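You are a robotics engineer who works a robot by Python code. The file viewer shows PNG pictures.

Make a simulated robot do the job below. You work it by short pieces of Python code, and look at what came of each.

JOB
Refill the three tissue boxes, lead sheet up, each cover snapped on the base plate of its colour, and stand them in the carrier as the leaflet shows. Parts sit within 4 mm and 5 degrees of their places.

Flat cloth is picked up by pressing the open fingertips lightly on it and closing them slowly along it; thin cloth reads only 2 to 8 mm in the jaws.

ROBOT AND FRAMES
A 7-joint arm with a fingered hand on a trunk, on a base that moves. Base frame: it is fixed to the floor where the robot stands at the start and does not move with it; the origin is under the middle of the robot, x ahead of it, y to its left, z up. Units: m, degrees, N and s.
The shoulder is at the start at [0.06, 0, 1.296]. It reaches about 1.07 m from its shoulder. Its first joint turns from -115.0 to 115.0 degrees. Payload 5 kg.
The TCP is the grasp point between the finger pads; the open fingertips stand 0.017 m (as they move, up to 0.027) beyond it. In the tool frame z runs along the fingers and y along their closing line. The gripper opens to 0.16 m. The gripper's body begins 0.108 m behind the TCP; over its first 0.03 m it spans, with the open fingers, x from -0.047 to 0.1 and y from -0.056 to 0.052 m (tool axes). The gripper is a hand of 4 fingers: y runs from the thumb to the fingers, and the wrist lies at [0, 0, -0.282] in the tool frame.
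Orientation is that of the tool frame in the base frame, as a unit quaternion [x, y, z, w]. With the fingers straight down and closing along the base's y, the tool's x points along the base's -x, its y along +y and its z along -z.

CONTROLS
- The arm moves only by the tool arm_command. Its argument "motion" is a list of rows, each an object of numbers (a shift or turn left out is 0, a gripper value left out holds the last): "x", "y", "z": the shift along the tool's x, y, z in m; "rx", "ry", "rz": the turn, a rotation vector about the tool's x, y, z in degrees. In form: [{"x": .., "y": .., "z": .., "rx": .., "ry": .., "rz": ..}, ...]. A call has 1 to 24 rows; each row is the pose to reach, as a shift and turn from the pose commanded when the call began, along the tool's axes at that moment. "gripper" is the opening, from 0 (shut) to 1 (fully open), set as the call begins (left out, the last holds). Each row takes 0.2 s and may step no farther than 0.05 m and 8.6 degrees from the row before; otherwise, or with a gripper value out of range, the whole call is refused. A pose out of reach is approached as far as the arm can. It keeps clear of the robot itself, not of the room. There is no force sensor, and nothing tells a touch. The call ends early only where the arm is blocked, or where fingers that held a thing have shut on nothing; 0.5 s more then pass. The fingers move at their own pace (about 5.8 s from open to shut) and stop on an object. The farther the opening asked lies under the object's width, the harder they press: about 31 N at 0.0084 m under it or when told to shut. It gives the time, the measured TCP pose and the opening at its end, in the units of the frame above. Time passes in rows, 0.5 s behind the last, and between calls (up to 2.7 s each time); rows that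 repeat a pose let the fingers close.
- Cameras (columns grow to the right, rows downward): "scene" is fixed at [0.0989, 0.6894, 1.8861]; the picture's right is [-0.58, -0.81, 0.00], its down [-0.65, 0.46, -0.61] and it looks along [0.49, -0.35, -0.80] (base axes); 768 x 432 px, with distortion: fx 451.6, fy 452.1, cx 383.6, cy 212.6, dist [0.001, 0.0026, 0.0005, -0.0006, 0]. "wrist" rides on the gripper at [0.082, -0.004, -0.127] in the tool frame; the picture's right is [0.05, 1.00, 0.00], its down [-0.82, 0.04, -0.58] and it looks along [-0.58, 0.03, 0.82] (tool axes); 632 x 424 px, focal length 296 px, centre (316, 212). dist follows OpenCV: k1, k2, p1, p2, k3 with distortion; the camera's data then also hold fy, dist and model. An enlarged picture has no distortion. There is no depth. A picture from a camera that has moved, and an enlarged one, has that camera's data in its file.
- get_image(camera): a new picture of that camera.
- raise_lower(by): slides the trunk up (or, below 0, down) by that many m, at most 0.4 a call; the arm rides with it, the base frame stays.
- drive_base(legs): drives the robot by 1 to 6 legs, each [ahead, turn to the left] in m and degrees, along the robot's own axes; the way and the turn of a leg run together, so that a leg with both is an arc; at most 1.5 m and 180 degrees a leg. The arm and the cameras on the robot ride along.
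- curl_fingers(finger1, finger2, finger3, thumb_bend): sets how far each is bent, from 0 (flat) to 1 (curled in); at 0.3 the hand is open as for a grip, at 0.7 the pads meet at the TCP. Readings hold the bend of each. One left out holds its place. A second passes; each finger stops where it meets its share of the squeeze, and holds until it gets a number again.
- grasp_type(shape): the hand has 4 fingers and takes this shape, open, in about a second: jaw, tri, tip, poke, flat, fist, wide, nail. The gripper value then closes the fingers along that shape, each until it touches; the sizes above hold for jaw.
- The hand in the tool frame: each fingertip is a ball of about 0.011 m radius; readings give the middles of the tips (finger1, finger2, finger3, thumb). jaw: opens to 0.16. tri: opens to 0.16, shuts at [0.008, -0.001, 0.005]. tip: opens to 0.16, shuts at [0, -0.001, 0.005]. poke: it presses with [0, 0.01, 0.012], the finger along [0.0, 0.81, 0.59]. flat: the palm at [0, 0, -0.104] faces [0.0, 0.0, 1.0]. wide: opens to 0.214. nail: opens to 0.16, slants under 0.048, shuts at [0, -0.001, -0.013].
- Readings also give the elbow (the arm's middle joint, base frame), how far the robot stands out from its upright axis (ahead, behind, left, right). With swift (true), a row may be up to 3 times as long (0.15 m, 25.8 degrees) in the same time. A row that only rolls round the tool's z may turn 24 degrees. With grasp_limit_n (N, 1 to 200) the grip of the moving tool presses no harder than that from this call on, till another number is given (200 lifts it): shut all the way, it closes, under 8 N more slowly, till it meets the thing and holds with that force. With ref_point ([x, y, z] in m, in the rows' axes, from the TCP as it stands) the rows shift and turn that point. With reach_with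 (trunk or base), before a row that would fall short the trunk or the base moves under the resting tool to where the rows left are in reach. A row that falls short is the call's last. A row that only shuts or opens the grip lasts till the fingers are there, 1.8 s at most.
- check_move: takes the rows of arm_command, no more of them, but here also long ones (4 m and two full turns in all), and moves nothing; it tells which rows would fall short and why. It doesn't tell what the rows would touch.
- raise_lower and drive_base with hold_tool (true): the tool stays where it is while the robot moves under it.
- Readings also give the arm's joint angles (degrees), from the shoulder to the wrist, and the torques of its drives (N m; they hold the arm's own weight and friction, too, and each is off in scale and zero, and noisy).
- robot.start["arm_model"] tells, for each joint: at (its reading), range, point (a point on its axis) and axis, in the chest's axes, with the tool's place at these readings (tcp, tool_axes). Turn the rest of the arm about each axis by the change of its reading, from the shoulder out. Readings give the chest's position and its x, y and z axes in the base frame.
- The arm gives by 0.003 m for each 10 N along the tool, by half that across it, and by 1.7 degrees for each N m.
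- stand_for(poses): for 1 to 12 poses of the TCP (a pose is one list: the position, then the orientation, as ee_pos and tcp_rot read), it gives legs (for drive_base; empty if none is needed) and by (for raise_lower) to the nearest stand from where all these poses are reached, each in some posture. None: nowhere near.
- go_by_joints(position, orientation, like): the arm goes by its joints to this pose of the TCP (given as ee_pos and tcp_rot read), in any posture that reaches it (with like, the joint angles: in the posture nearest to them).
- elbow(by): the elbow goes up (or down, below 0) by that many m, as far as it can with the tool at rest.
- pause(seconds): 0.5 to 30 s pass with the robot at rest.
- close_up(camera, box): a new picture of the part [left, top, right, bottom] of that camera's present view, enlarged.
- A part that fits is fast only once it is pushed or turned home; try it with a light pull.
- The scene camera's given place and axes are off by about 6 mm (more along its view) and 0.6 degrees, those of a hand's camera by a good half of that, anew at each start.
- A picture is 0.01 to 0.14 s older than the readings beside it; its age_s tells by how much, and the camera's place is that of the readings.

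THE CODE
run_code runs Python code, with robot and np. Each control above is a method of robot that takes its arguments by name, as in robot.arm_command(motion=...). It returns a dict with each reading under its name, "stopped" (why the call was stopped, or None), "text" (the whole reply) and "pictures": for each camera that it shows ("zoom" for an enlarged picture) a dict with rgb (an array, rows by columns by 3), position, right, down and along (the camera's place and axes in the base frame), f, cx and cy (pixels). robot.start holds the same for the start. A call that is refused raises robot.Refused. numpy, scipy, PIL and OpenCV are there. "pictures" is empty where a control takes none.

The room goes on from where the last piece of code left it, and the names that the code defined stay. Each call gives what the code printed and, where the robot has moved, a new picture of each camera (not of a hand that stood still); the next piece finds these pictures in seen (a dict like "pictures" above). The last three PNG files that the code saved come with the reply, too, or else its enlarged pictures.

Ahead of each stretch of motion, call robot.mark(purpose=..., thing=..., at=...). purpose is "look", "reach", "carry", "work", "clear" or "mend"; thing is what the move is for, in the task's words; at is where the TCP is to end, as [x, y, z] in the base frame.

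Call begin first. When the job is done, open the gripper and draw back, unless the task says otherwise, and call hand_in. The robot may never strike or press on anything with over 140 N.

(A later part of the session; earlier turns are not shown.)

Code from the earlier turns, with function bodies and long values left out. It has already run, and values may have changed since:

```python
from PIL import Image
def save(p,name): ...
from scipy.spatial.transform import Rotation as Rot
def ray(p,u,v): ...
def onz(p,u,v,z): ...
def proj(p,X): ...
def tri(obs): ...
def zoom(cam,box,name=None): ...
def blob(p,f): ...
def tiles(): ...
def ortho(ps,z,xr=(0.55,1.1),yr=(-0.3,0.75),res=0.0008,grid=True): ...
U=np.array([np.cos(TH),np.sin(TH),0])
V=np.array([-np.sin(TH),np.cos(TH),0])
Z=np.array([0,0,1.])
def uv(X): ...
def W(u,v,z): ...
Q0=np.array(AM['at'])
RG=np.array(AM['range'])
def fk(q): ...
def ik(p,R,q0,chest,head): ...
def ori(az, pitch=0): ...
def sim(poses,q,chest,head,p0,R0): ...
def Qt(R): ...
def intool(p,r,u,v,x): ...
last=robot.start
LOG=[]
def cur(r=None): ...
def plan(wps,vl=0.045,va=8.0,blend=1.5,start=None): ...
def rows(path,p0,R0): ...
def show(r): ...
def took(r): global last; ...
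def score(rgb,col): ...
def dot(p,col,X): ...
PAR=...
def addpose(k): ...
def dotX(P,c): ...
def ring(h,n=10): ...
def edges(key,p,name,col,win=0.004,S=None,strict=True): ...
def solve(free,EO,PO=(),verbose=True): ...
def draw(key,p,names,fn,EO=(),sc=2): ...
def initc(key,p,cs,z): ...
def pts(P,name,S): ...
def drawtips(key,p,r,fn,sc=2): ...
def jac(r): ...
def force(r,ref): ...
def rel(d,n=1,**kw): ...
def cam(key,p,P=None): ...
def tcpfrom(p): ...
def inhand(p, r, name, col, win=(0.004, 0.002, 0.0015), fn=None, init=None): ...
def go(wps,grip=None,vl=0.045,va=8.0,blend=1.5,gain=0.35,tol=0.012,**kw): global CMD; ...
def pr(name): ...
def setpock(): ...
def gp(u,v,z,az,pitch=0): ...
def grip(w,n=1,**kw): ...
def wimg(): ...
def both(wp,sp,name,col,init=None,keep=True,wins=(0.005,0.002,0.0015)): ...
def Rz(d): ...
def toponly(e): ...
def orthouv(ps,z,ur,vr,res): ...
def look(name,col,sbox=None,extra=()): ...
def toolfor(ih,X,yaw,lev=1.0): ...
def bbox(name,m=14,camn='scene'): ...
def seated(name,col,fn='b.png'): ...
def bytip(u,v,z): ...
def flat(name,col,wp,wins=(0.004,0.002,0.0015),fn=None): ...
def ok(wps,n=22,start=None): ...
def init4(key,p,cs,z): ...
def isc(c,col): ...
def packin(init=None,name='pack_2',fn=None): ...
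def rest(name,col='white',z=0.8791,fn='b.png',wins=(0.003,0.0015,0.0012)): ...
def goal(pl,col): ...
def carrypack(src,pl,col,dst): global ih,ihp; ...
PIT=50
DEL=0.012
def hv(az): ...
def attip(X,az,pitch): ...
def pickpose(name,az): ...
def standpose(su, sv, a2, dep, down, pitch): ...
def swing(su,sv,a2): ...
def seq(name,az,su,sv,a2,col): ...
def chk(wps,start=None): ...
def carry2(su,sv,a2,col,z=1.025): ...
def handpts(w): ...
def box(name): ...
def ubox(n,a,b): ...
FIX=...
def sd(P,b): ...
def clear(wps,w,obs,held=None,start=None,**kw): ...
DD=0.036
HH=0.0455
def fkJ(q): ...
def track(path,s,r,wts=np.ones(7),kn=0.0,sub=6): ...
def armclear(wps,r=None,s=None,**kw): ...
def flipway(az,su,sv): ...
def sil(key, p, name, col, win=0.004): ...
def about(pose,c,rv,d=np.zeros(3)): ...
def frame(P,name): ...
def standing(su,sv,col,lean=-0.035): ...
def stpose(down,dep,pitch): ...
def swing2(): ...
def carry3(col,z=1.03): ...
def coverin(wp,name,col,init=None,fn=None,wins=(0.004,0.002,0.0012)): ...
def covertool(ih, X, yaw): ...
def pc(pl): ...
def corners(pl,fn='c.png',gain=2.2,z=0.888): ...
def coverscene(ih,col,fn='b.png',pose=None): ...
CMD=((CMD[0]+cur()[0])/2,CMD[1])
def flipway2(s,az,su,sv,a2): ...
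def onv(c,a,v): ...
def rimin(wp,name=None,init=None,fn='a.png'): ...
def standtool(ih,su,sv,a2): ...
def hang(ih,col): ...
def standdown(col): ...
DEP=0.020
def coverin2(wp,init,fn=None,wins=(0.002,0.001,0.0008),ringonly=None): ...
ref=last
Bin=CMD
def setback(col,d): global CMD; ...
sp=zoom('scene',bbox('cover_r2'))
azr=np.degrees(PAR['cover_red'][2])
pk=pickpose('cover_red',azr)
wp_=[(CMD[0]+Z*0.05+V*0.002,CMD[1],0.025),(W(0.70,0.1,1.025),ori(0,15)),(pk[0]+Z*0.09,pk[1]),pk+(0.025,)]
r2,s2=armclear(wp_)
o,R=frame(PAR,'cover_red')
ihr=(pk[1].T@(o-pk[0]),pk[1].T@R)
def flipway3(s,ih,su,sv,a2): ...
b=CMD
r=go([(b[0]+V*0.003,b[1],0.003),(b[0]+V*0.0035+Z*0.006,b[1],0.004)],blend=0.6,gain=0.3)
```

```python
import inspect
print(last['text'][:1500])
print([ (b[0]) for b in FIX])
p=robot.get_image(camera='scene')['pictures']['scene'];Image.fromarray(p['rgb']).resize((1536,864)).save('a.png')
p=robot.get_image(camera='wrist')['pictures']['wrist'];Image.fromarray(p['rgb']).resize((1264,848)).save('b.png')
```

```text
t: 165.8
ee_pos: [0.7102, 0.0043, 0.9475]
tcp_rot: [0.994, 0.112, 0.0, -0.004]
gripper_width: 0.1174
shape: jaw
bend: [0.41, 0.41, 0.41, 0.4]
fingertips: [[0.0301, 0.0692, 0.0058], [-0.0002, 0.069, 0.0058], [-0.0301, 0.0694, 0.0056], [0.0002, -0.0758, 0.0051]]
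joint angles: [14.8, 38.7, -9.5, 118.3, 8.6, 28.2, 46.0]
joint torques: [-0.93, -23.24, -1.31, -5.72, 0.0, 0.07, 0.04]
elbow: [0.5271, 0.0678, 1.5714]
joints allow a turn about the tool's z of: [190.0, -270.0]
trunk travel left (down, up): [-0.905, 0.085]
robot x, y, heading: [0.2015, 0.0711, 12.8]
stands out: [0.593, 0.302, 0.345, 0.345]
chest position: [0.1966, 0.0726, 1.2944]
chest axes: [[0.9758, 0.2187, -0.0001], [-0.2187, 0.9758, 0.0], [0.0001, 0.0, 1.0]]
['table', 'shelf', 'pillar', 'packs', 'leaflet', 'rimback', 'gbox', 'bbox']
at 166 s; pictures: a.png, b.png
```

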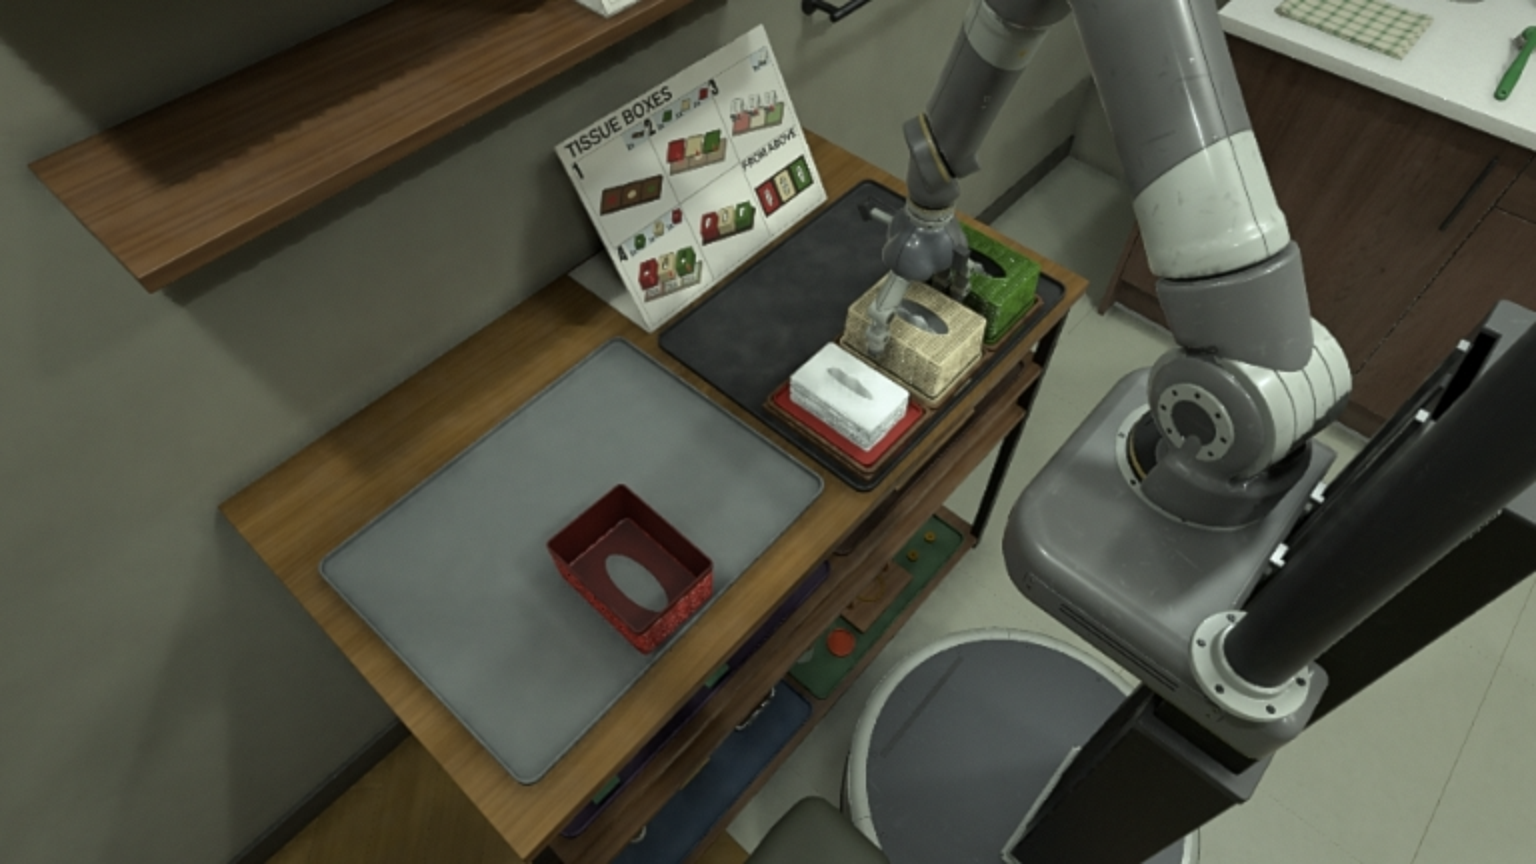

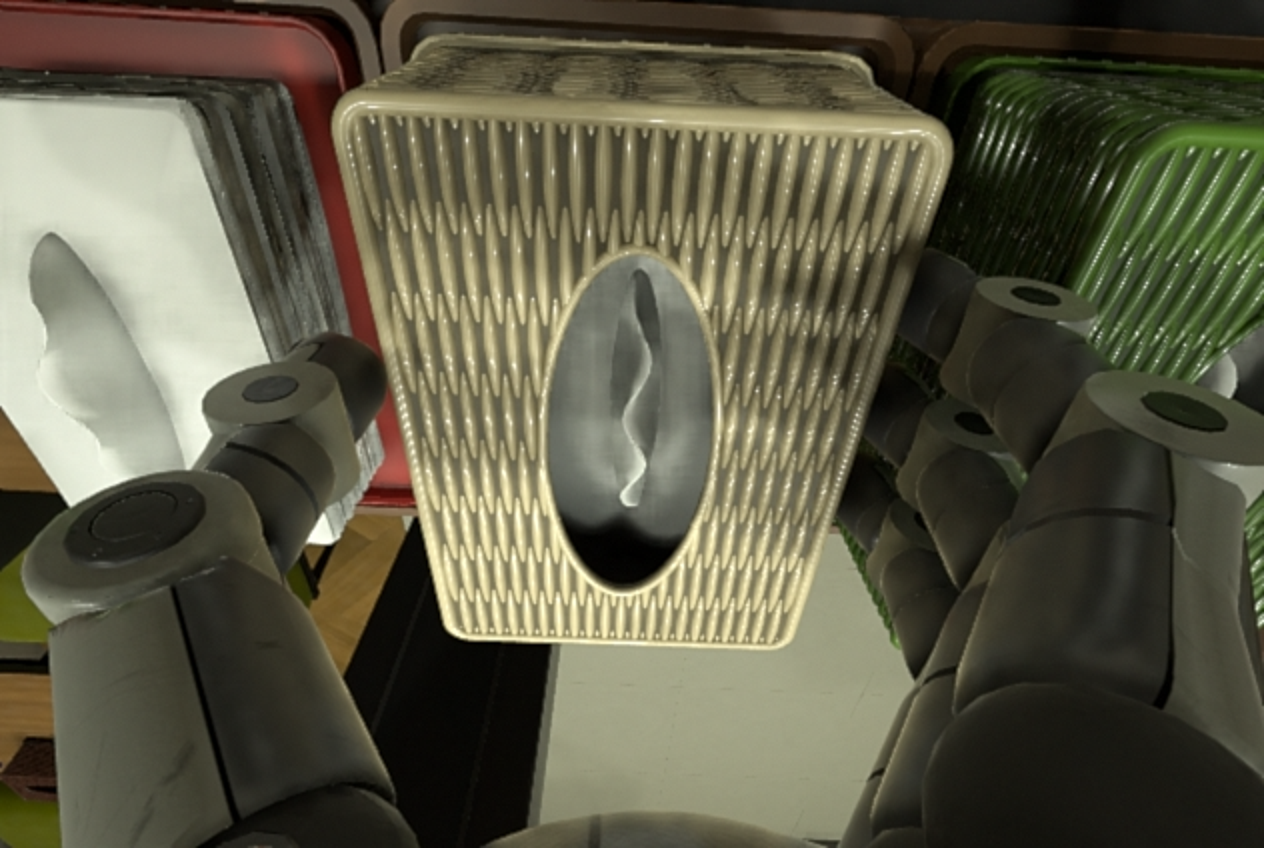

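```python
p=zoom('scene',[255,0,435,170]);Image.fromarray(p['rgb']).resize((p['rgb'].shape[1]*2,p['rgb'].shape[0]*2),Image.BICUBIC).save('a.png')
print(RG,Q0,PIT,DD,HH,DEP,DEL)
print(PAR['cover_red'],PAR['cover'])
for i,r in enumerate(LOG[-28:]):
    p,R=cur(r);print(len(LOG)-28+i,r['t'],uv(p).round(4),r['gripper_width'],r['joint angles'],uv(np.array(r['elbow'])).round(2),round(r['chest position'][2],3))
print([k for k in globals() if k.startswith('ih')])
```

```text
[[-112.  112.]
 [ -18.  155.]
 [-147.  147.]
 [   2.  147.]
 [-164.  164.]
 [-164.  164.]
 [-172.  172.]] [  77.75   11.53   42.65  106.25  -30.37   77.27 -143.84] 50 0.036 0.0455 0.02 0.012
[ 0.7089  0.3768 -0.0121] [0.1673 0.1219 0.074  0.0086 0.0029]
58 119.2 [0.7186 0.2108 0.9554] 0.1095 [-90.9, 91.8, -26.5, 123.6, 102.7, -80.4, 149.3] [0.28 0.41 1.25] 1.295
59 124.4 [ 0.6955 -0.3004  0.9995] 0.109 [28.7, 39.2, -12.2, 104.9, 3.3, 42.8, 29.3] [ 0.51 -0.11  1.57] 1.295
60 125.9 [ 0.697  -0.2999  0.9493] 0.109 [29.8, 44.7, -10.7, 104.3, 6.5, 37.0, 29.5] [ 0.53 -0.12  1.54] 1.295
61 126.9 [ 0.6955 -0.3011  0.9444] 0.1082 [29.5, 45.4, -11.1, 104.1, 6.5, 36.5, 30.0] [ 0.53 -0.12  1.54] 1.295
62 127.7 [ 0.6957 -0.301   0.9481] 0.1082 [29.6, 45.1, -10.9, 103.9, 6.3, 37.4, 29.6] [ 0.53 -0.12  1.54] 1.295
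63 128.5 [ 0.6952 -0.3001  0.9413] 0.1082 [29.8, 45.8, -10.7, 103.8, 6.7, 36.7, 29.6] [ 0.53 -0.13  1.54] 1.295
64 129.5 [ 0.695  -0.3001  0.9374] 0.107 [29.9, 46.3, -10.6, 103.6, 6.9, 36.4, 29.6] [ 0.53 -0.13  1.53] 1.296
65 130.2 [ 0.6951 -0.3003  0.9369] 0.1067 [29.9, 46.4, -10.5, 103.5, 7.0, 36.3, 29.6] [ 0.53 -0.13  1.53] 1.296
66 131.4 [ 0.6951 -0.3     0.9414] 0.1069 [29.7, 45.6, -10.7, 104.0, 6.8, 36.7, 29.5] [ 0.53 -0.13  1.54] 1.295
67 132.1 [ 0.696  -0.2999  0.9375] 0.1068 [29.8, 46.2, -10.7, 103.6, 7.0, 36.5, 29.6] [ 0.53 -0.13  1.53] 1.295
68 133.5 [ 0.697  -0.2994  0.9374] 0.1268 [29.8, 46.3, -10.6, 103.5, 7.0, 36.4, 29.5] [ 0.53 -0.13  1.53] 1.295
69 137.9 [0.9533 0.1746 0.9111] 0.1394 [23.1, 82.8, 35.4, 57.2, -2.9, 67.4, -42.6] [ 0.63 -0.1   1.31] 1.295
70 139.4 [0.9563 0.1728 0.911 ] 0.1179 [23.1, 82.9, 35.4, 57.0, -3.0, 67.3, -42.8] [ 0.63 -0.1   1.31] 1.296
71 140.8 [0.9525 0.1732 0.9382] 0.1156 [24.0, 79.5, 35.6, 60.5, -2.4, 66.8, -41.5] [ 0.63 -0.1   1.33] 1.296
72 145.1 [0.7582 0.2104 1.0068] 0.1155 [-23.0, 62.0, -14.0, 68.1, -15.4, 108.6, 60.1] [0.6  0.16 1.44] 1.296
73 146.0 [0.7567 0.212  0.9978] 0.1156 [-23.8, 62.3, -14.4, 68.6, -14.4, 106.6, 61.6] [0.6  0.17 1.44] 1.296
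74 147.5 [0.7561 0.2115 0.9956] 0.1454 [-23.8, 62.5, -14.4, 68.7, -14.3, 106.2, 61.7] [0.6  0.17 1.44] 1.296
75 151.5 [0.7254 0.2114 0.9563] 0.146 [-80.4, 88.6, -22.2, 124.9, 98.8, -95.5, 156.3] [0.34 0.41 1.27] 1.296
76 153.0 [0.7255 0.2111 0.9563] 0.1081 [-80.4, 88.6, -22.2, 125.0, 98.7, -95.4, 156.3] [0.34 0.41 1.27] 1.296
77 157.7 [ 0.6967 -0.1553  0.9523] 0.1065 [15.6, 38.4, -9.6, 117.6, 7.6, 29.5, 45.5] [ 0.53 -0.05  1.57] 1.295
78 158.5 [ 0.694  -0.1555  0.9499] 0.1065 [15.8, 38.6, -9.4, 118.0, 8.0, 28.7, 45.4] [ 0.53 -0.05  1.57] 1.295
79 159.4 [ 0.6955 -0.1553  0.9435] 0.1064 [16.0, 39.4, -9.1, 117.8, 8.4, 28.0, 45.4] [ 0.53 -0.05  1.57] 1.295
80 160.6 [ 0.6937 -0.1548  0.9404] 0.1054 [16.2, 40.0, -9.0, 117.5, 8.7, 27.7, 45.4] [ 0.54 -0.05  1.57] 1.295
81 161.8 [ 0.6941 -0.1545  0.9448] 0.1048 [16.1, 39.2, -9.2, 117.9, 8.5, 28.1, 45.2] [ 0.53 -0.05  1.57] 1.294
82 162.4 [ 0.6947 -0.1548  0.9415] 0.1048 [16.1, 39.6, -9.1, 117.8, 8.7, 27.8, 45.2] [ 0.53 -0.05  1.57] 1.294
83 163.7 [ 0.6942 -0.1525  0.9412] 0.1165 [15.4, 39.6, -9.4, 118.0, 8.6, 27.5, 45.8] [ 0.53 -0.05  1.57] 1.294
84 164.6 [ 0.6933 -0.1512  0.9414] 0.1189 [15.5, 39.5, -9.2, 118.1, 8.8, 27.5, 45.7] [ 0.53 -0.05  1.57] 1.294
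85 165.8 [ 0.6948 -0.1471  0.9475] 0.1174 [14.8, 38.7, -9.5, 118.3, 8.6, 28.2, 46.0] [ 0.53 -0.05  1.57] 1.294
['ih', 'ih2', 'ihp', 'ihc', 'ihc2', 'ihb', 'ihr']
at 166 s; pictures: a.png
```

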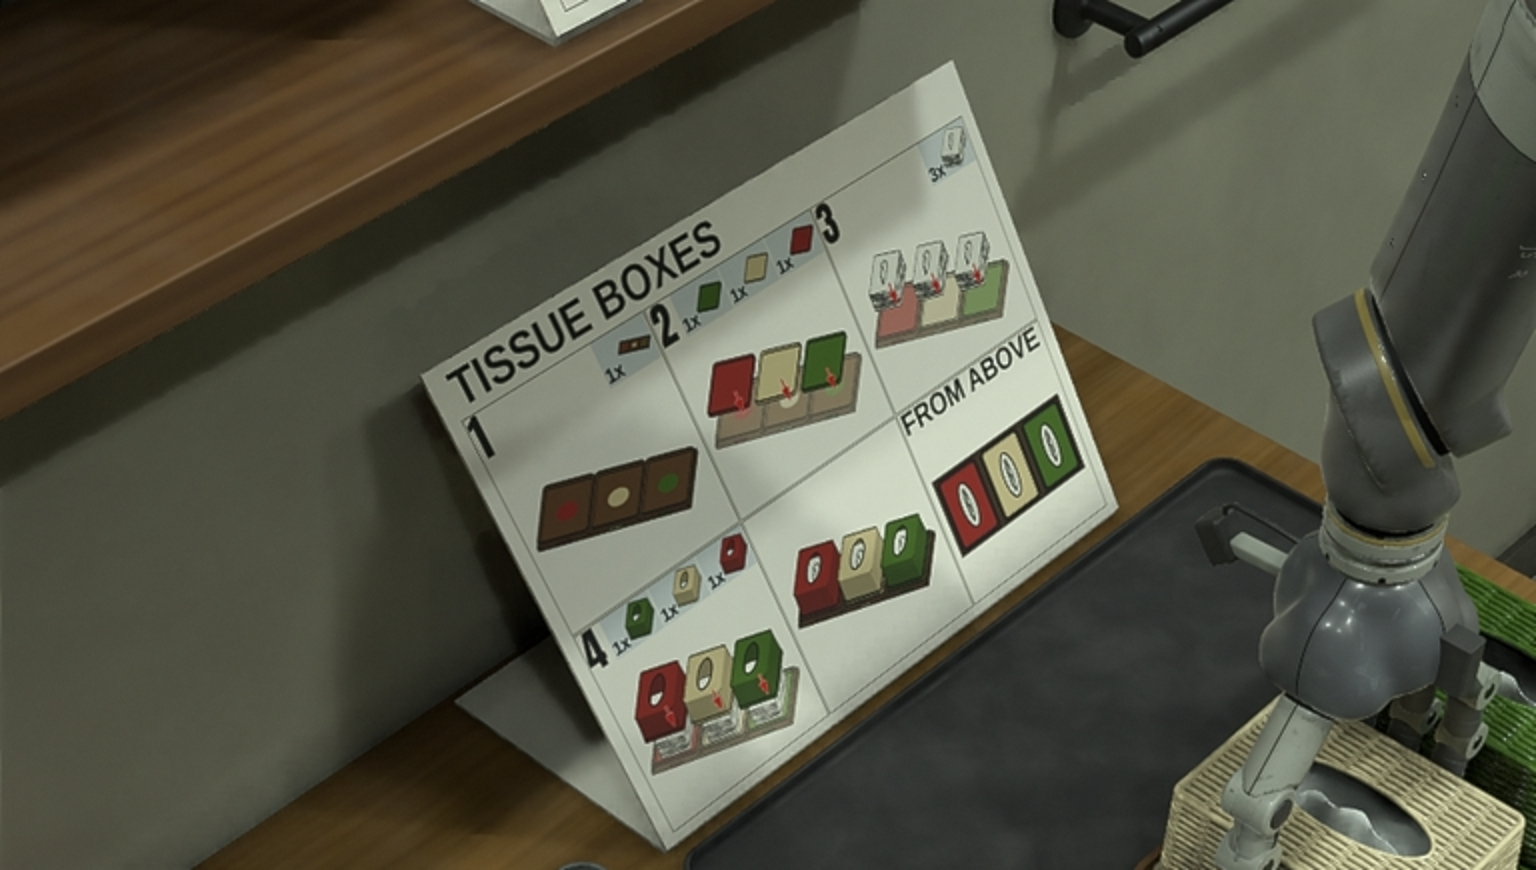

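```python
for i in range(48,59):
    r=LOG[i];p,R=cur(r);print(i,r['t'],uv(p).round(4),uv(R[:,2]).round(2),r['gripper_width'],r['joint angles'],uv(np.array(r['elbow'])).round(2),round(r['chest position'][2],3))
print('azr',azr)
for n in ['ihb','ihr','ihc','ihc2']:
    a=globals()[n];print(n,a[0],a[1][:,0],a[1][:,2])
def seq(pit,sp,show_=False):
    global PIT
    old=PIT;PIT=pit;pk=pickpose('cover_red',azr);PIT=old
    o,R=frame(PAR,'cover_red');ih_=(pk[1].T@(o-pk[0]),pk[1].T@R)
    wp_=[(CMD[0]+Z*0.05,CMD[1]),(W(0.70,0.1,1.025),ori(0,15)),(pk[0]+Z*0.09,pk[1]),pk]
    clear(wp_,0.14,FIX[:6]+[box('cover_red')])
    r2,s2=armclear(wp_)
    sdn=standtool(ih_,*sp)
    w3=[(pk[0]+Z*0.04,pk[1],0.025),attip(W(0.70,(0.377+sp[1])/2,1.01),sp[2],pit-35),attip(W(sp[0]+0.035,sp[1],1.025),sp[2],pit-65),sdn]
    if show_:
        path=plan(w3,start=s2)
        for a in track(path,s2,r2,kn=0.012): print(a[0].round(),a[1].round(2),round(a[2],4))
    r3,s3=armclear(w3,r2,s2)
    r4,s4=armclear(swing2(),r3,s3)
    r5,s5=armclear(carry3('red',1.045),r4,s4)
for pit in (50,40,30):
    print('--- pit',pit);seq(pit,(0.71,0.211,0.5),pit==50)
```

```text
48 96.2 [ 0.8927 -0.021   0.8927] [-0.  0. -1.] 0.0831 [12.6, 59.8, 11.4, 82.8, -27.6, 45.4, 86.7] [ 0.62 -0.04  1.46] 1.296
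49 98.4 [ 0.6859 -0.0076  0.9181] [-0. -0. -1.] 0.0832 [13.5, 40.0, 8.9, 125.1, -26.0, 18.7, 99.4] [ 0.54 -0.03  1.57] 1.296
50 99.2 [ 0.6873 -0.0082  0.9085] [ 0. -0. -1.] 0.0832 [13.1, 41.4, 8.5, 124.6, -26.3, 17.7, 99.2] [ 0.55 -0.03  1.56] 1.296
51 100.7 [ 0.6871 -0.0082  0.9088] [ 0. -0. -1.] 0.1006 [13.1, 41.3, 8.5, 124.6, -26.3, 17.7, 99.2] [ 0.55 -0.03  1.56] 1.296
52 105.4 [0.8631 0.5267 0.9134] [ 0.77  0.05 -0.64] 0.1399 [-83.6, 82.9, -51.0, 80.2, 12.4, 8.4, 152.1] [0.34 0.41 1.32] 1.295
53 106.9 [0.8643 0.5266 0.9135] [ 0.77  0.05 -0.64] 0.1156 [-83.6, 82.9, -51.0, 80.2, 12.3, 8.4, 152.0] [0.34 0.41 1.32] 1.295
54 111.0 [0.7511 0.2053 1.0102] [-0.64  0.   -0.76] 0.1141 [-22.7, 62.3, -14.4, 68.3, -16.0, 111.3, 58.3] [0.6  0.16 1.44] 1.295
55 112.1 [0.7498 0.2092 0.9989] [-0.64 -0.03 -0.77] 0.1141 [-23.9, 63.8, -15.0, 67.3, -16.0, 110.7, 60.4] [0.6  0.17 1.43] 1.295
56 113.5 [0.7493 0.2086 0.9971] [-0.64 -0.03 -0.77] 0.1454 [-23.8, 63.8, -15.0, 67.4, -16.0, 110.6, 60.4] [0.6  0.17 1.43] 1.295
57 117.7 [0.7186 0.2105 0.9552] [ 1.   -0.04  0.05] 0.146 [-90.9, 91.9, -26.5, 123.5, 102.7, -80.4, 149.4] [0.28 0.41 1.25] 1.295
58 119.2 [0.7186 0.2108 0.9554] [ 1.   -0.05  0.05] 0.1095 [-90.9, 91.8, -26.5, 123.6, 102.7, -80.4, 149.3] [0.28 0.41 1.25] 1.295
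azr -0.6959512529885744
ihb [-0.0049 -0.0009  0.0711] [ 0.6434 -0.0074  0.7655] [ 0.7655  0.0045 -0.6434]
ihr [-0.0043 -0.002   0.0716] [0.6428 0.     0.766 ] [ 0.766   0.     -0.6428]
ihc [-0.012  -0.0038 -0.0118] [-1.     0.     0.001] [0.001  0.01   0.9999]
ihc2 [-0.005  -0.0027  0.0705] [ 0.6452 -0.0188  0.7638] [ 0.7638 -0.0084 -0.6454]
--- pit 50
17 rows {'table': (0.012, 16), 'pillar': (0.021, 14), 'packs': (-0.016, 0), 'cover_red': (0.001, 16)}
arm {'table': 0.19, 'shelf': 0.232, 'pillar': 0.026, 'packs': 0.223, 'leaflet': 0.388, 'rimback': 0.489, 'gbox': 0.228, 'bbox': 0.216} max err 0.0000 end q [-82.  57. -18. 124.  78. -41. 108.] elbow [0.33 0.37 1.47] min|j6| 2.0 max step 12.0
[-81.  56. -18. 124.  78. -41. 107.] [0.33 0.37 1.48] 0.0
[-81.  52. -18. 126.  79. -41. 104.] [0.33 0.35 1.5 ] 0.0
[-77.  47. -18. 128.  77. -36.  98.] [0.35 0.33 1.53] 0.0
[-72.  41. -18. 129.  74. -27.  88.] [0.37 0.29 1.56] 0.0
[-69.  37. -23. 129.  79. -14.  69.] [0.37 0.27 1.58] 0.0
[-52.  31. -10. 127. 117. -14.  22.] [0.42 0.21 1.61] 0.0
[-27.  30.  11. 123. 138. -24.  -4.] [0.46 0.14 1.61] 0.0
[-11.  32.  23. 118. 153. -33. -20.] [0.49 0.09 1.6 ] 0.0
[ -2.  36.  29. 112. 163. -44. -29.] [0.52 0.06 1.59] 0.0
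[  7.  42.  38. 105. 164. -58. -30.] [0.55 0.02 1.56] 0.0091
[ 15.  51.  47.  97. 164. -73. -26.] [ 0.58 -0.02  1.52] 0.0129
[ 18.  61.  55.  89. 164. -88. -19.] [ 0.61 -0.05  1.46] 0.0163
[  19.   72.   62.   80.  164. -104.  -11.] [ 0.63 -0.06  1.4 ] 0.025
[  18.   82.   70.   71.  164. -121.   -1.] [ 0.64 -0.06  1.33] 0.0381
[  19.   88.   77.   68.  164. -130.    6.] [ 0.65 -0.05  1.3 ] 0.0387
arm {'table': 0.196, 'shelf': 0.044, 'pillar': 0.026, 'packs': 0.248, 'leaflet': 0.208, 'rimback': 0.292, 'gbox': 0.285, 'bbox': 0.242} max err 0.0387 end q [  19.   88.   77.   68.  164. -130.    6.] elbow [ 0.65 -0.05  1.3 ] min|j6| 14.0 max step 48.0
arm {'table': 0.073, 'shelf': 0.046, 'pillar': 0.187, 'packs': 0.071, 'leaflet': 0.221, 'rimback': 0.305, 'gbox': 0.119, 'bbox': 0.075} max err 0.0140 end q [  27.  110.   38.  125.   34. -164.  100.] elbow [ 0.59 -0.1   1.13] min|j6| 92.0 max step 18.0
arm {'table': 0.086, 'shelf': 0.218, 'pillar': 0.188, 'packs': 0.082, 'leaflet': 0.394, 'rimback': 0.449, 'gbox': 0.124, 'bbox': 0.085} max err 0.0000 end q [ 68.  71.  85. 125. 130. -90.  -9.] elbow [ 0.44 -0.29  1.42] min|j6| 90.0 max step 11.0
--- pit 40
17 rows {'table': (0.015, 16), 'pillar': (0.044, 15), 'packs': (-0.016, 0), 'cover_red': (0.003, 16)}
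arm {'table': 0.209, 'shelf': 0.232, 'pillar': 0.049, 'packs': 0.223, 'leaflet': 0.388, 'rimback': 0.489, 'gbox': 0.228, 'bbox': 0.216} max err 0.0000 end q [-86.  55. -29. 124.  65. -19. 107.] elbow [0.31 0.37 1.49] min|j6| 2.0 max step 13.0
arm {'table': 0.216, 'shelf': 0.038, 'pillar': 0.049, 'packs': 0.288, 'leaflet': 0.167, 'rimback': 0.251, 'gbox': 0.469, 'bbox': 0.357} max err 0.0000 end q [-26.  74. -27.  55. -18. 133.  42.] elbow [0.62 0.18 1.37] min|j6| 2.0 max step 15.0
arm {'table': 0.073, 'shelf': 0.045, 'pillar': 0.092, 'packs': 0.166, 'leaflet': 0.177, 'rimback': 0.263, 'gbox': 0.4, 'bbox': 0.266} max err 0.0000 end q [ -60.   83.  -10.  125.  102. -122.  161.] elbow [0.46 0.36 1.31] min|j6| 6.0 max step 22.0
arm {'table': 0.086, 'shelf': 0.218, 'pillar': 0.109, 'packs': 0.166, 'leaflet': 0.422, 'rimback': 0.486, 'gbox': 0.366, 'bbox': 0.265} max err 0.0000 end q [-36.  31. -47. 125.  25.  45.  42.] elbow [0.46 0.14 1.61] min|j6| 11.0 max step 27.0
--- pit 30
17 rows {'table': (0.02, 16), 'packs': (-0.016, 0), 'cover_red': (0.004, 16)}
arm {'table': 0.228, 'shelf': 0.232, 'pillar': 0.082, 'packs': 0.223, 'leaflet': 0.388, 'rimback': 0.489, 'gbox': 0.228, 'bbox': 0.216} max err 0.0000 end q [-83.  52. -31. 122.  49.  -5. 109.] elbow [0.33 0.35 1.5 ] min|j6| 3.0 max step 12.0
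arm {'table': 0.214, 'shelf': 0.032, 'pillar': 0.083, 'packs': 0.251, 'leaflet': 0.131, 'rimback': 0.208, 'gbox': 0.41, 'bbox': 0.314} max err 0.0006 end q [-17.  83. -11.  36. -52. 164.  25.] elbow [0.64 0.14 1.3 ] min|j6| 0.0 max step 19.0
arm {'table': 0.073, 'shelf': 0.046, 'pillar': 0.074, 'packs': 0.166, 'leaflet': 0.14, 'rimback': 0.22, 'gbox': 0.4, 'bbox': 0.266} max err 0.0000 end q [ -65.   84.  -12.  125.  101. -117.  160.] elbow [0.44 0.38 1.3 ] min|j6| 8.0 max step 21.0
arm {'table': 0.086, 'shelf': 0.218, 'pillar': 0.091, 'packs': 0.166, 'leaflet': 0.422, 'rimback': 0.486, 'gbox': 0.366, 'bbox': 0.265} max err 0.0000 end q [-32.  29. -42. 125.  21.  43.  46.] elbow [0.46 0.12 1.62] min|j6| 9.0 max step 20.0
at 166 s; pictures: none, as the robot has not moved
```

```python
def mk(pit):
    global PIT
    old=PIT;PIT=pit;pk=pickpose('cover_red',azr);PIT=old
    o,R=frame(PAR,'cover_red');ih_=(pk[1].T@(o-pk[0]),pk[1].T@R)
    wp_=[(CMD[0]+Z*0.05,CMD[1]),(W(0.70,0.1,1.025),ori(0,12)),(pk[0]+Z*0.09,pk[1]),pk]
    return pk,ih_,wp_
def flip4(s,ih_,sp,pit):
    sdn=standtool(ih_,*sp);v0=uv(s[0])[1]
    return [(s[0]+Z*0.035,s[1],0.025),attip(W(0.685,v0-0.015,0.985),sp[2],pit-35),attip(W(sp[0]+0.025,sp[1]+0.04,1.025),sp[2],pit-68),(sdn[0]+Z*0.010,sdn[1],0.02)]
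for pit in (50,45,42):
    pk,ih_,wp_=mk(pit);w3=flip4(pk,ih_,(0.71,0.211,0.5),pit)
    for kn in (0,0.012,0.03):
        path=plan(wp_,start=CMD);n1=len(path);path=path+plan(w3,start=pk);o=track(path,CMD,last,kn=kn);Q=np.array([a[0] for a in o])
        print(pit,kn,o[n1-1][0].round(),o[n1-1][1].round(2),o[-1][0].round(),round(max(a[2] for a in o),4),np.abs(np.diff(Q,axis=0)).max().round())
    clear(wp_,0.14,FIX[:3]+[box('cover_red')]);clear(w3,0.115,FIX,held=ih_,start=pk)
```

```text
50 0 [-99.  65. -36. 124.  69. -23. 119.] [0.23 0.39 1.43] [-31.  64. -29.  69.  -6. 113.  51.] 0.0 15.0
50 0.012 [-90.  60. -26. 124.  75. -33. 111.] [0.29 0.38 1.46] [-35.  67. -37.  69.  -2. 116.  46.] 0.0006 29.0
50 0.03 [-76.  56. -13. 124.  79. -46. 106.] [0.36 0.36 1.48] [  19.   87.   77.   68.  164. -131.    7.] 0.0459 29.0
17 rows {'table': (0.012, 16), 'pillar': (0.021, 14), 'cover_red': (0.001, 16)}
15 rows {'table': (0.014, 0), 'h>table': (0.002, 0), 'shelf': (0.033, 13), 'pillar': (0.021, 0)}
45 0 [-97.  63. -37. 124.  58. -17. 122.] [0.24 0.39 1.44] [-27.  67. -23.  62. -14. 121.  49.] 0.0 15.0
45 0.012 [-91.  59. -31. 124.  67. -23. 112.] [0.28 0.38 1.46] [-30.  69. -30.  62. -11. 124.  45.] 0.0 16.0
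45 0.03 [-80.  55. -19. 124.  74. -34. 104.] [0.34 0.36 1.49] [  16.   89.   77.   61.  164. -142.   12.] 0.0884 33.0
17 rows {'table': (0.013, 16), 'pillar': (0.031, 15), 'cover_red': (0.002, 16)}
15 rows {'table': (0.016, 0), 'h>table': (0.002, 0), 'shelf': (0.031, 13), 'pillar': (0.031, 0)}
42 0 [-95.  61. -37. 124.  52. -14. 124.] [0.26 0.38 1.45] [-24.  70. -20.  58. -19. 127.  48.] 0.0 14.0
42 0.012 [-91.  58. -32. 124.  62. -19. 113.] [0.28 0.38 1.47] [-27.  71. -27.  58. -16. 129.  44.] 0.0 14.0
42 0.03 [-82.  54. -23. 124.  71. -27. 103.] [0.33 0.36 1.49] [  13.   86.   72.   56.  164. -147.   13.] 0.1319 32.0
17 rows {'table': (0.015, 16), 'pillar': (0.039, 15), 'cover_red': (0.003, 16)}
15 rows {'table': (0.017, 0), 'h>table': (0.002, 0), 'shelf': (0.03, 12), 'pillar': (0.039, 0)}
at 166 s; pictures: none, as the robot has not moved
```

```python
PIT=42;DD=0.038
up=(CMD[0]+Z*0.045-V*0.0005,CMD[1],0.02)
robot.mark(purpose='clear',thing='beige tissue box',at=list(up[0]))
r=go([up],blend=0.8)
pk=pickpose('cover_red',azr)
wp_=[(W(0.70,0.1,1.025),ori(0,12)),(pk[0]+Z*0.09,pk[1]),pk+(0.03,)]
res=clear(wp_,0.14,FIX+[box('cover_red')]);armclear(wp_)
assert ok(wp_) and res['bbox'][0]>0.005
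robot.mark(purpose='reach',thing='red cover',at=list(pk[0]))
r=go(wp_,grip=0.14)
wp=wimg();ihr=rimin(wp,'cover_red');print(ihr[0],r['joint angles'])
```

```text
t 166.9 stop None tcp uv [ 0.695  -0.1475  0.9946] x [1.    0.008 0.001] z [ 0.001  0.008 -1.   ] w 0.1166 q [14.0, 32.8, -10.5, 119.0, 4.0, 33.9, 47.2] chest z 1.2964
  lag mm [0.9 0.1 2. ] deg [ 0.01 -0.08 -0.1 ] tq [-0.39, -21.45, -1.56, -6.26, -0.16, -0.04, 0.08]
17 rows {'table': (0.015, 16), 'pillar': (0.04, 14), 'packs': (0.026, 0), 'gbox': (0.021, 0), 'bbox': (0.02, 0), 'cover_red': (0.003, 16)}
arm {'table': 0.204, 'shelf': 0.232, 'pillar': 0.043, 'packs': 0.257, 'leaflet': 0.407, 'rimback': 0.494, 'gbox': 0.265, 'bbox': 0.25} max err 0.0000 end q [-90.  58. -32. 123.  63. -19. 112.] elbow [0.29 0.38 1.47] min|j6| 2.0 max step 13.0
every row is in reach
t 170.8 stop None tcp uv [0.6585 0.3761 0.9124] x [ 0.742 -0.01   0.67 ] z [ 0.67  -0.007 -0.743] w 0.1387 q [-84.2, 55.5, -25.7, 123.5, 69.0, -24.7, 105.6] chest z 1.2965
  lag mm [-0.8  0.8 -0.4] deg [ 0.09 -0.05 -0.01] tq [0.65, -23.43, -4.15, -2.08, -0.1, -1.0, -0.06]
[ 0.0006 -0.001   0.0696] [-84.2, 55.5, -25.7, 123.5, 69.0, -24.7, 105.6]
at 171 s; pictures: scene, wrist, a.png
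```

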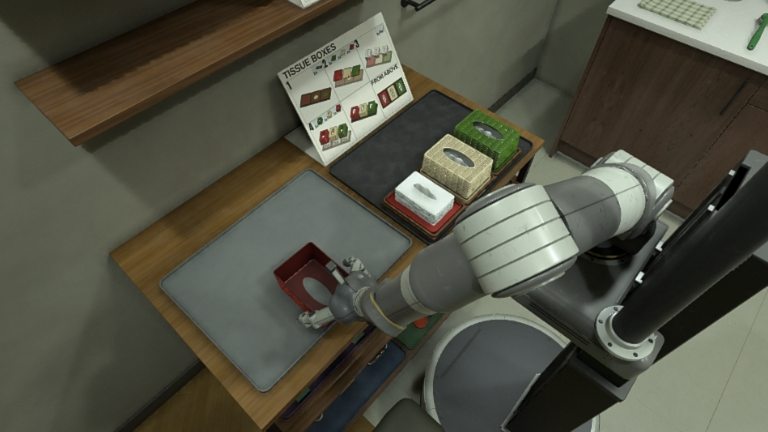

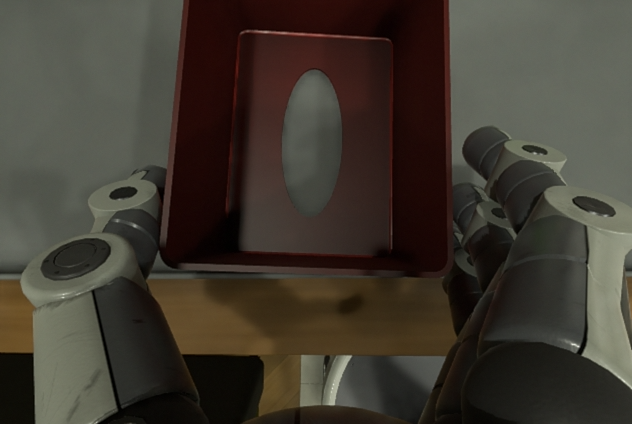

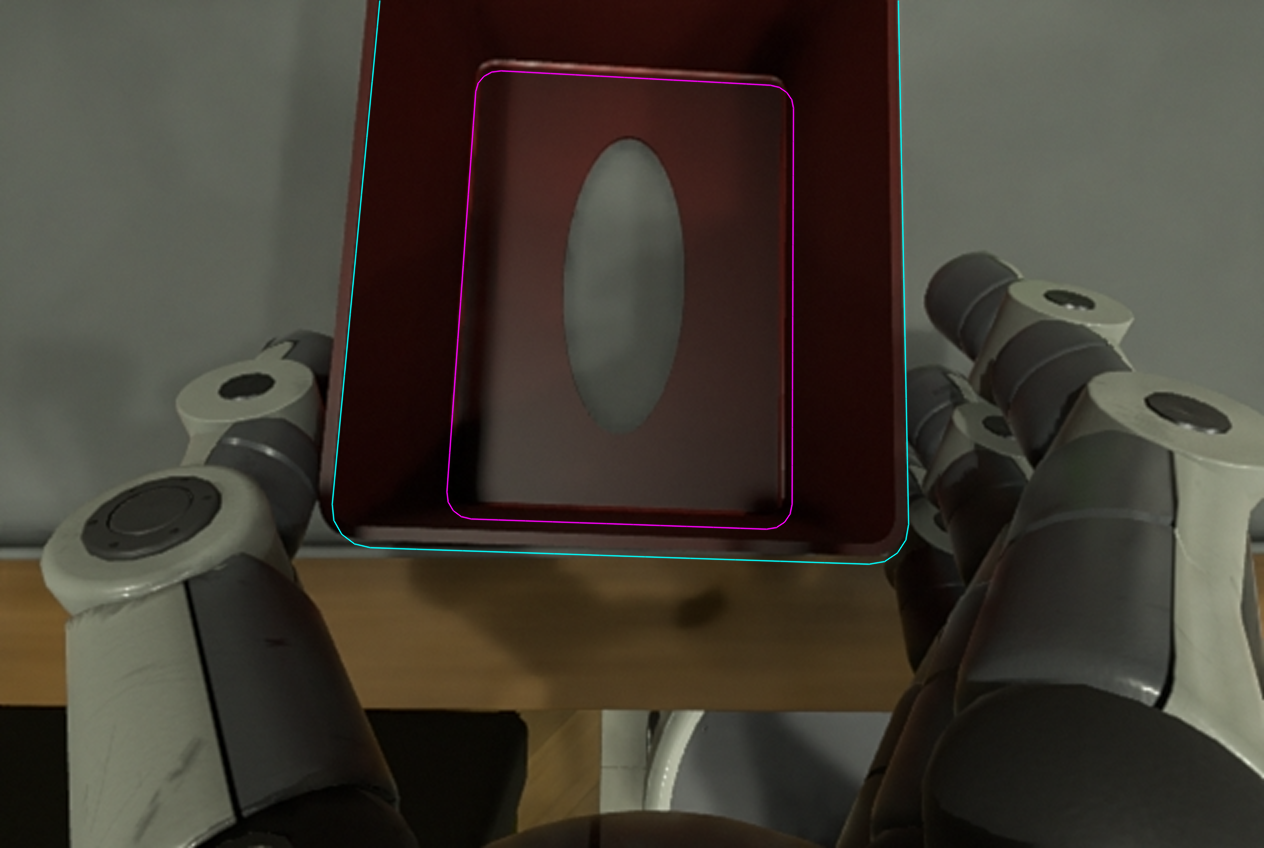

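```python
r=grip(0.105,grasp_limit_n=14)
sp=zoom('scene',bbox('cover_red'))
for w in (0.005,0.003,0.002):
    E=[sil('S',sp,'cover_red','red',w)];solve(['cover_red'],E,verbose=False)
print(PAR['cover_red']);draw('S',sp,['cover_red'],'b.png',E)
wp=wimg();ihr=rimin(wp,'cover_red');print(ihr[0],ihr[1][:,0],ihr[1][:,2],r['joint angles'])
```

```text
t 172.3 stop None tcp uv [0.6586 0.3761 0.9121] x [ 0.743 -0.01   0.67 ] z [ 0.67  -0.009 -0.743] w 0.1135 q [-84.2, 55.5, -25.7, 123.5, 69.0, -24.6, 105.5] chest z 1.2965
  tips [[0.0297, 0.0669, 0.0051], [0.0, 0.0657, 0.006], [-0.0301, 0.0658, 0.0065], [0.0003, -0.0724, 0.0044]]
[0.7082 0.376  0.0034]
[ 0.0004 -0.0004  0.0687] [ 0.7428 -0.0175  0.6693] [ 0.6694 -0.0009 -0.7429] [-84.2, 55.5, -25.7, 123.5, 69.0, -24.6, 105.5]
at 172 s; pictures: scene, wrist, b.png, a.png
```

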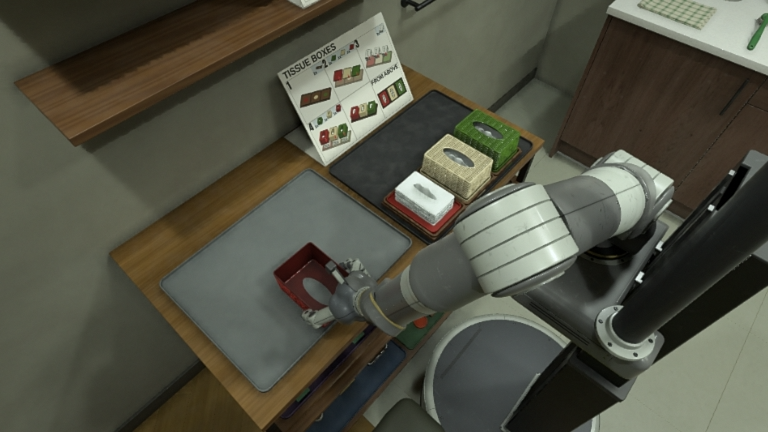

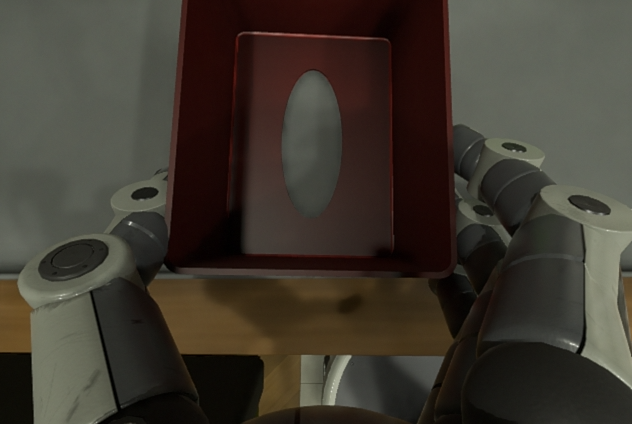

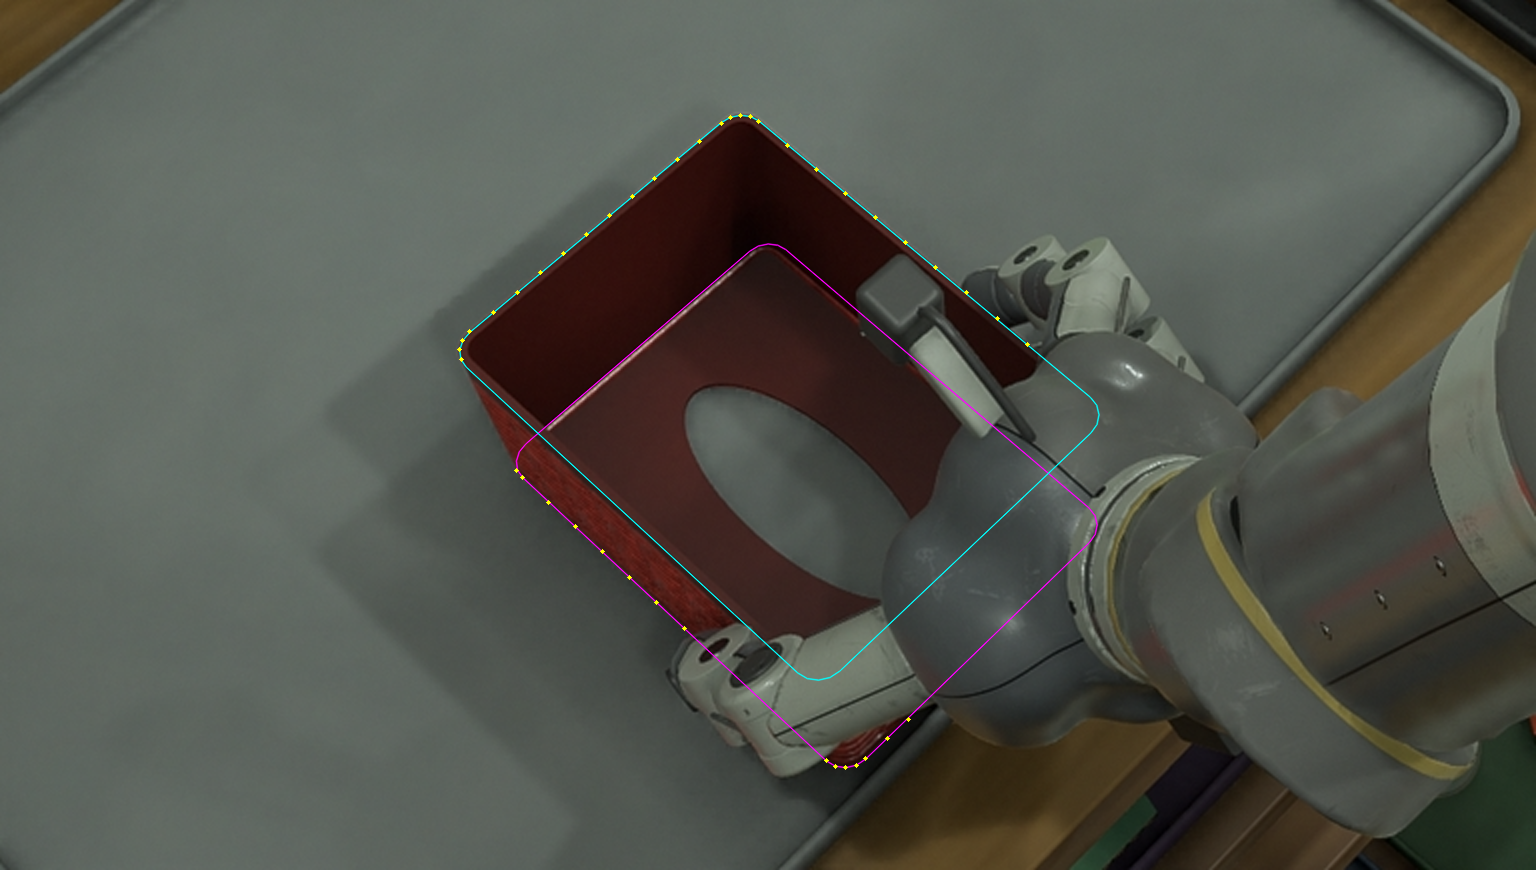

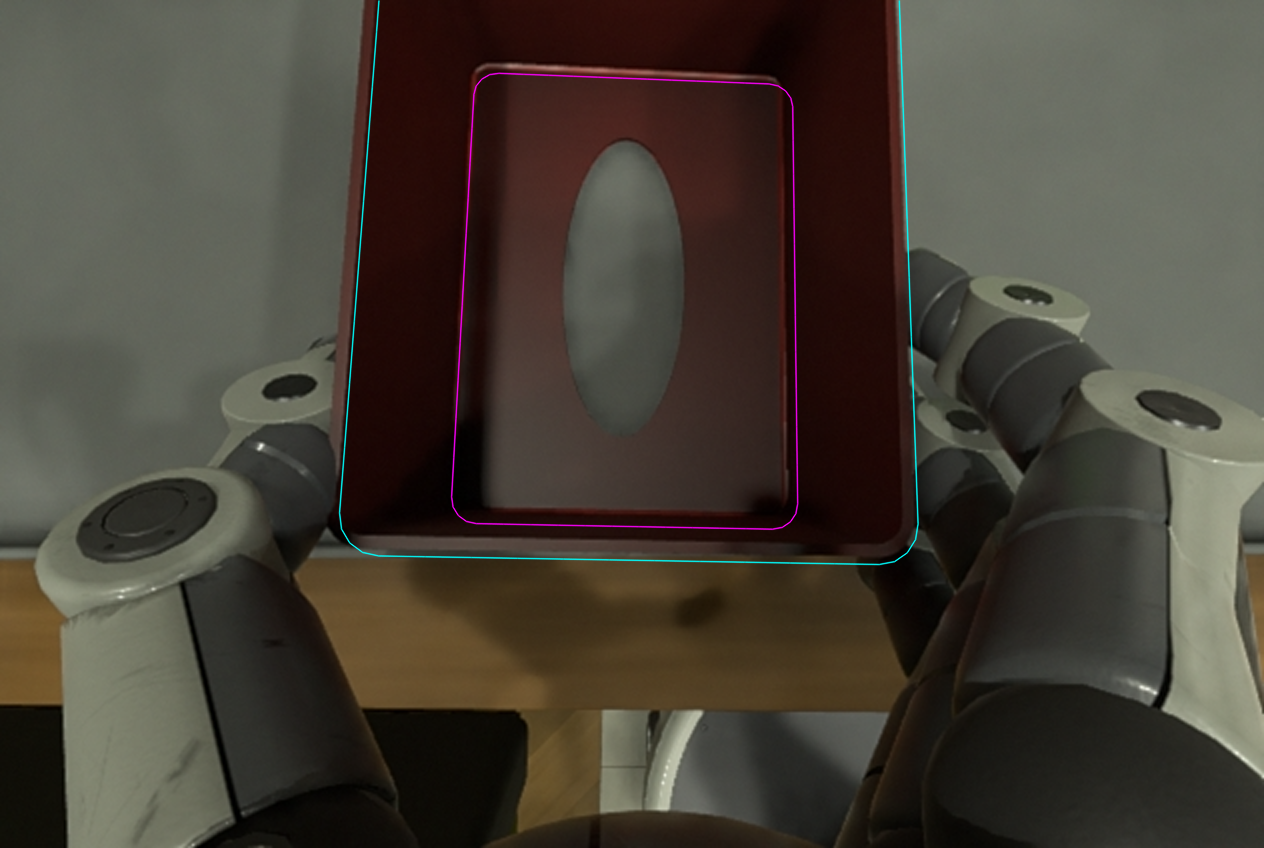

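```python
def rolled(X,az,pitch,roll):
    R=Rot.from_rotvec(U*np.radians(roll)).as_matrix()@ori(az,pitch);return X-R@np.array([0,-0.002,0.006]),R
def flip5(s,ih_,sp,roll,dv=0.015):
    sdn=standtool(ih_,*sp);v0=uv(s[0])[1]
    return [(s[0]+Z*0.03,s[1],0.015),rolled(W(0.685,v0-dv,0.985),sp[2],12,roll),attip(W(sp[0]+0.025,sp[1]+0.04,1.025),sp[2],-26),(sdn[0]+Z*0.010,sdn[1],0.02)]
SP=(0.71,0.211,0.5)
for roll in (0,2,4,6,8,10):
    w3=flip5(CMD,ihr,SP,roll);path=plan(w3,start=CMD);s=''
    for kn in (0,0.012,0.024,0.04):
        o=track(path,CMD,last,kn=kn);Q=np.array([a[0] for a in o]);s+=' | kn %.3f j5 %d j6 %d step %d'%(kn,Q[-1,4],Q[-1,5],np.abs(np.diff(Q,axis=0)).max())
    print(roll,s)
print(uv(rolled(W(0,0,0),0,0,10)[1][:,2]))
```

```text
0  | kn 0.000 j5 -14 j6 130 step 19 | kn 0.012 j5 -14 j6 130 step 25 | kn 0.024 j5 164 j6 -147 step 44 | kn 0.040 j5 164 j6 -147 step 39
2  | kn 0.000 j5 -14 j6 129 step 16 | kn 0.012 j5 -14 j6 130 step 21 | kn 0.024 j5 -13 j6 131 step 39 | kn 0.040 j5 164 j6 -147 step 38
4  | kn 0.000 j5 -15 j6 129 step 14 | kn 0.012 j5 -15 j6 129 step 17 | kn 0.024 j5 -15 j6 129 step 23 | kn 0.040 j5 164 j6 -147 step 38
6  | kn 0.000 j5 -17 j6 128 step 14 | kn 0.012 j5 -16 j6 128 step 15 | kn 0.024 j5 -16 j6 128 step 17 | kn 0.040 j5 -13 j6 130 step 47
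8  | kn 0.000 j5 -18 j6 127 step 14 | kn 0.012 j5 -17 j6 127 step 14 | kn 0.024 j5 -17 j6 128 step 17 | kn 0.040 j5 -17 j6 128 step 22
10  | kn 0.000 j5 -20 j6 126 step 14 | kn 0.012 j5 -19 j6 126 step 14 | kn 0.024 j5 -18 j6 127 step 14 | kn 0.040 j5 -18 j6 127 step 17
[-0.      0.1736 -0.9848]
at 172 s; pictures: none, as the robot has not moved
```

```python
w3=flip5(CMD,ihr,SP,9)
res=clear(w3,0.114,FIX,held=ihr);armclear(w3)
assert ok(w3) and res['shelf'][0]>0.02 and res['h>packs'][0]>0.02
robot.mark(purpose='carry',thing='red cover',at=list(w3[-1][0]-Z*0.01))
r=go(w3)
hang(ihr,'red')
```

```text
15 rows {'table': (0.016, 0), 'h>table': (0.001, 0), 'shelf': (0.032, 12), 'pillar': (0.04, 0)}
arm {'table': 0.209, 'shelf': 0.037, 'pillar': 0.045, 'packs': 0.296, 'leaflet': 0.179, 'rimback': 0.264, 'gbox': 0.477, 'bbox': 0.365} max err 0.0000 end q [-25.  71. -22.  57. -19. 127.  48.] elbow [0.61 0.18 1.39] min|j6| 4.0 max step 15.0
every row is in reach
t 175.8 stop None tcp uv [0.7584 0.2113 1.0018] x [ 0.7   -0.01  -0.714] z [-0.714 -0.019 -0.7  ] w 0.113 q [-24.5, 70.6, -20.5, 57.0, -19.5, 126.8, 48.9] chest z 1.2965
  lag mm [-0.4 -0.5  0.3] deg [-0.15  0.03 -0.02] tq [0.13, -33.77, -3.14, -7.86, 0.14, 0.78, 0.16]
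cover_s1 [0.7125 0.213  0.9521] x [ 0.052 -0.    -0.999] z [0.999 0.002 0.052]
cover_st [0.71   0.211  0.9431] x [ 0.043  0.    -0.999] z [0.999 0.009 0.043]
at 176 s; pictures: scene, wrist, b.png
```

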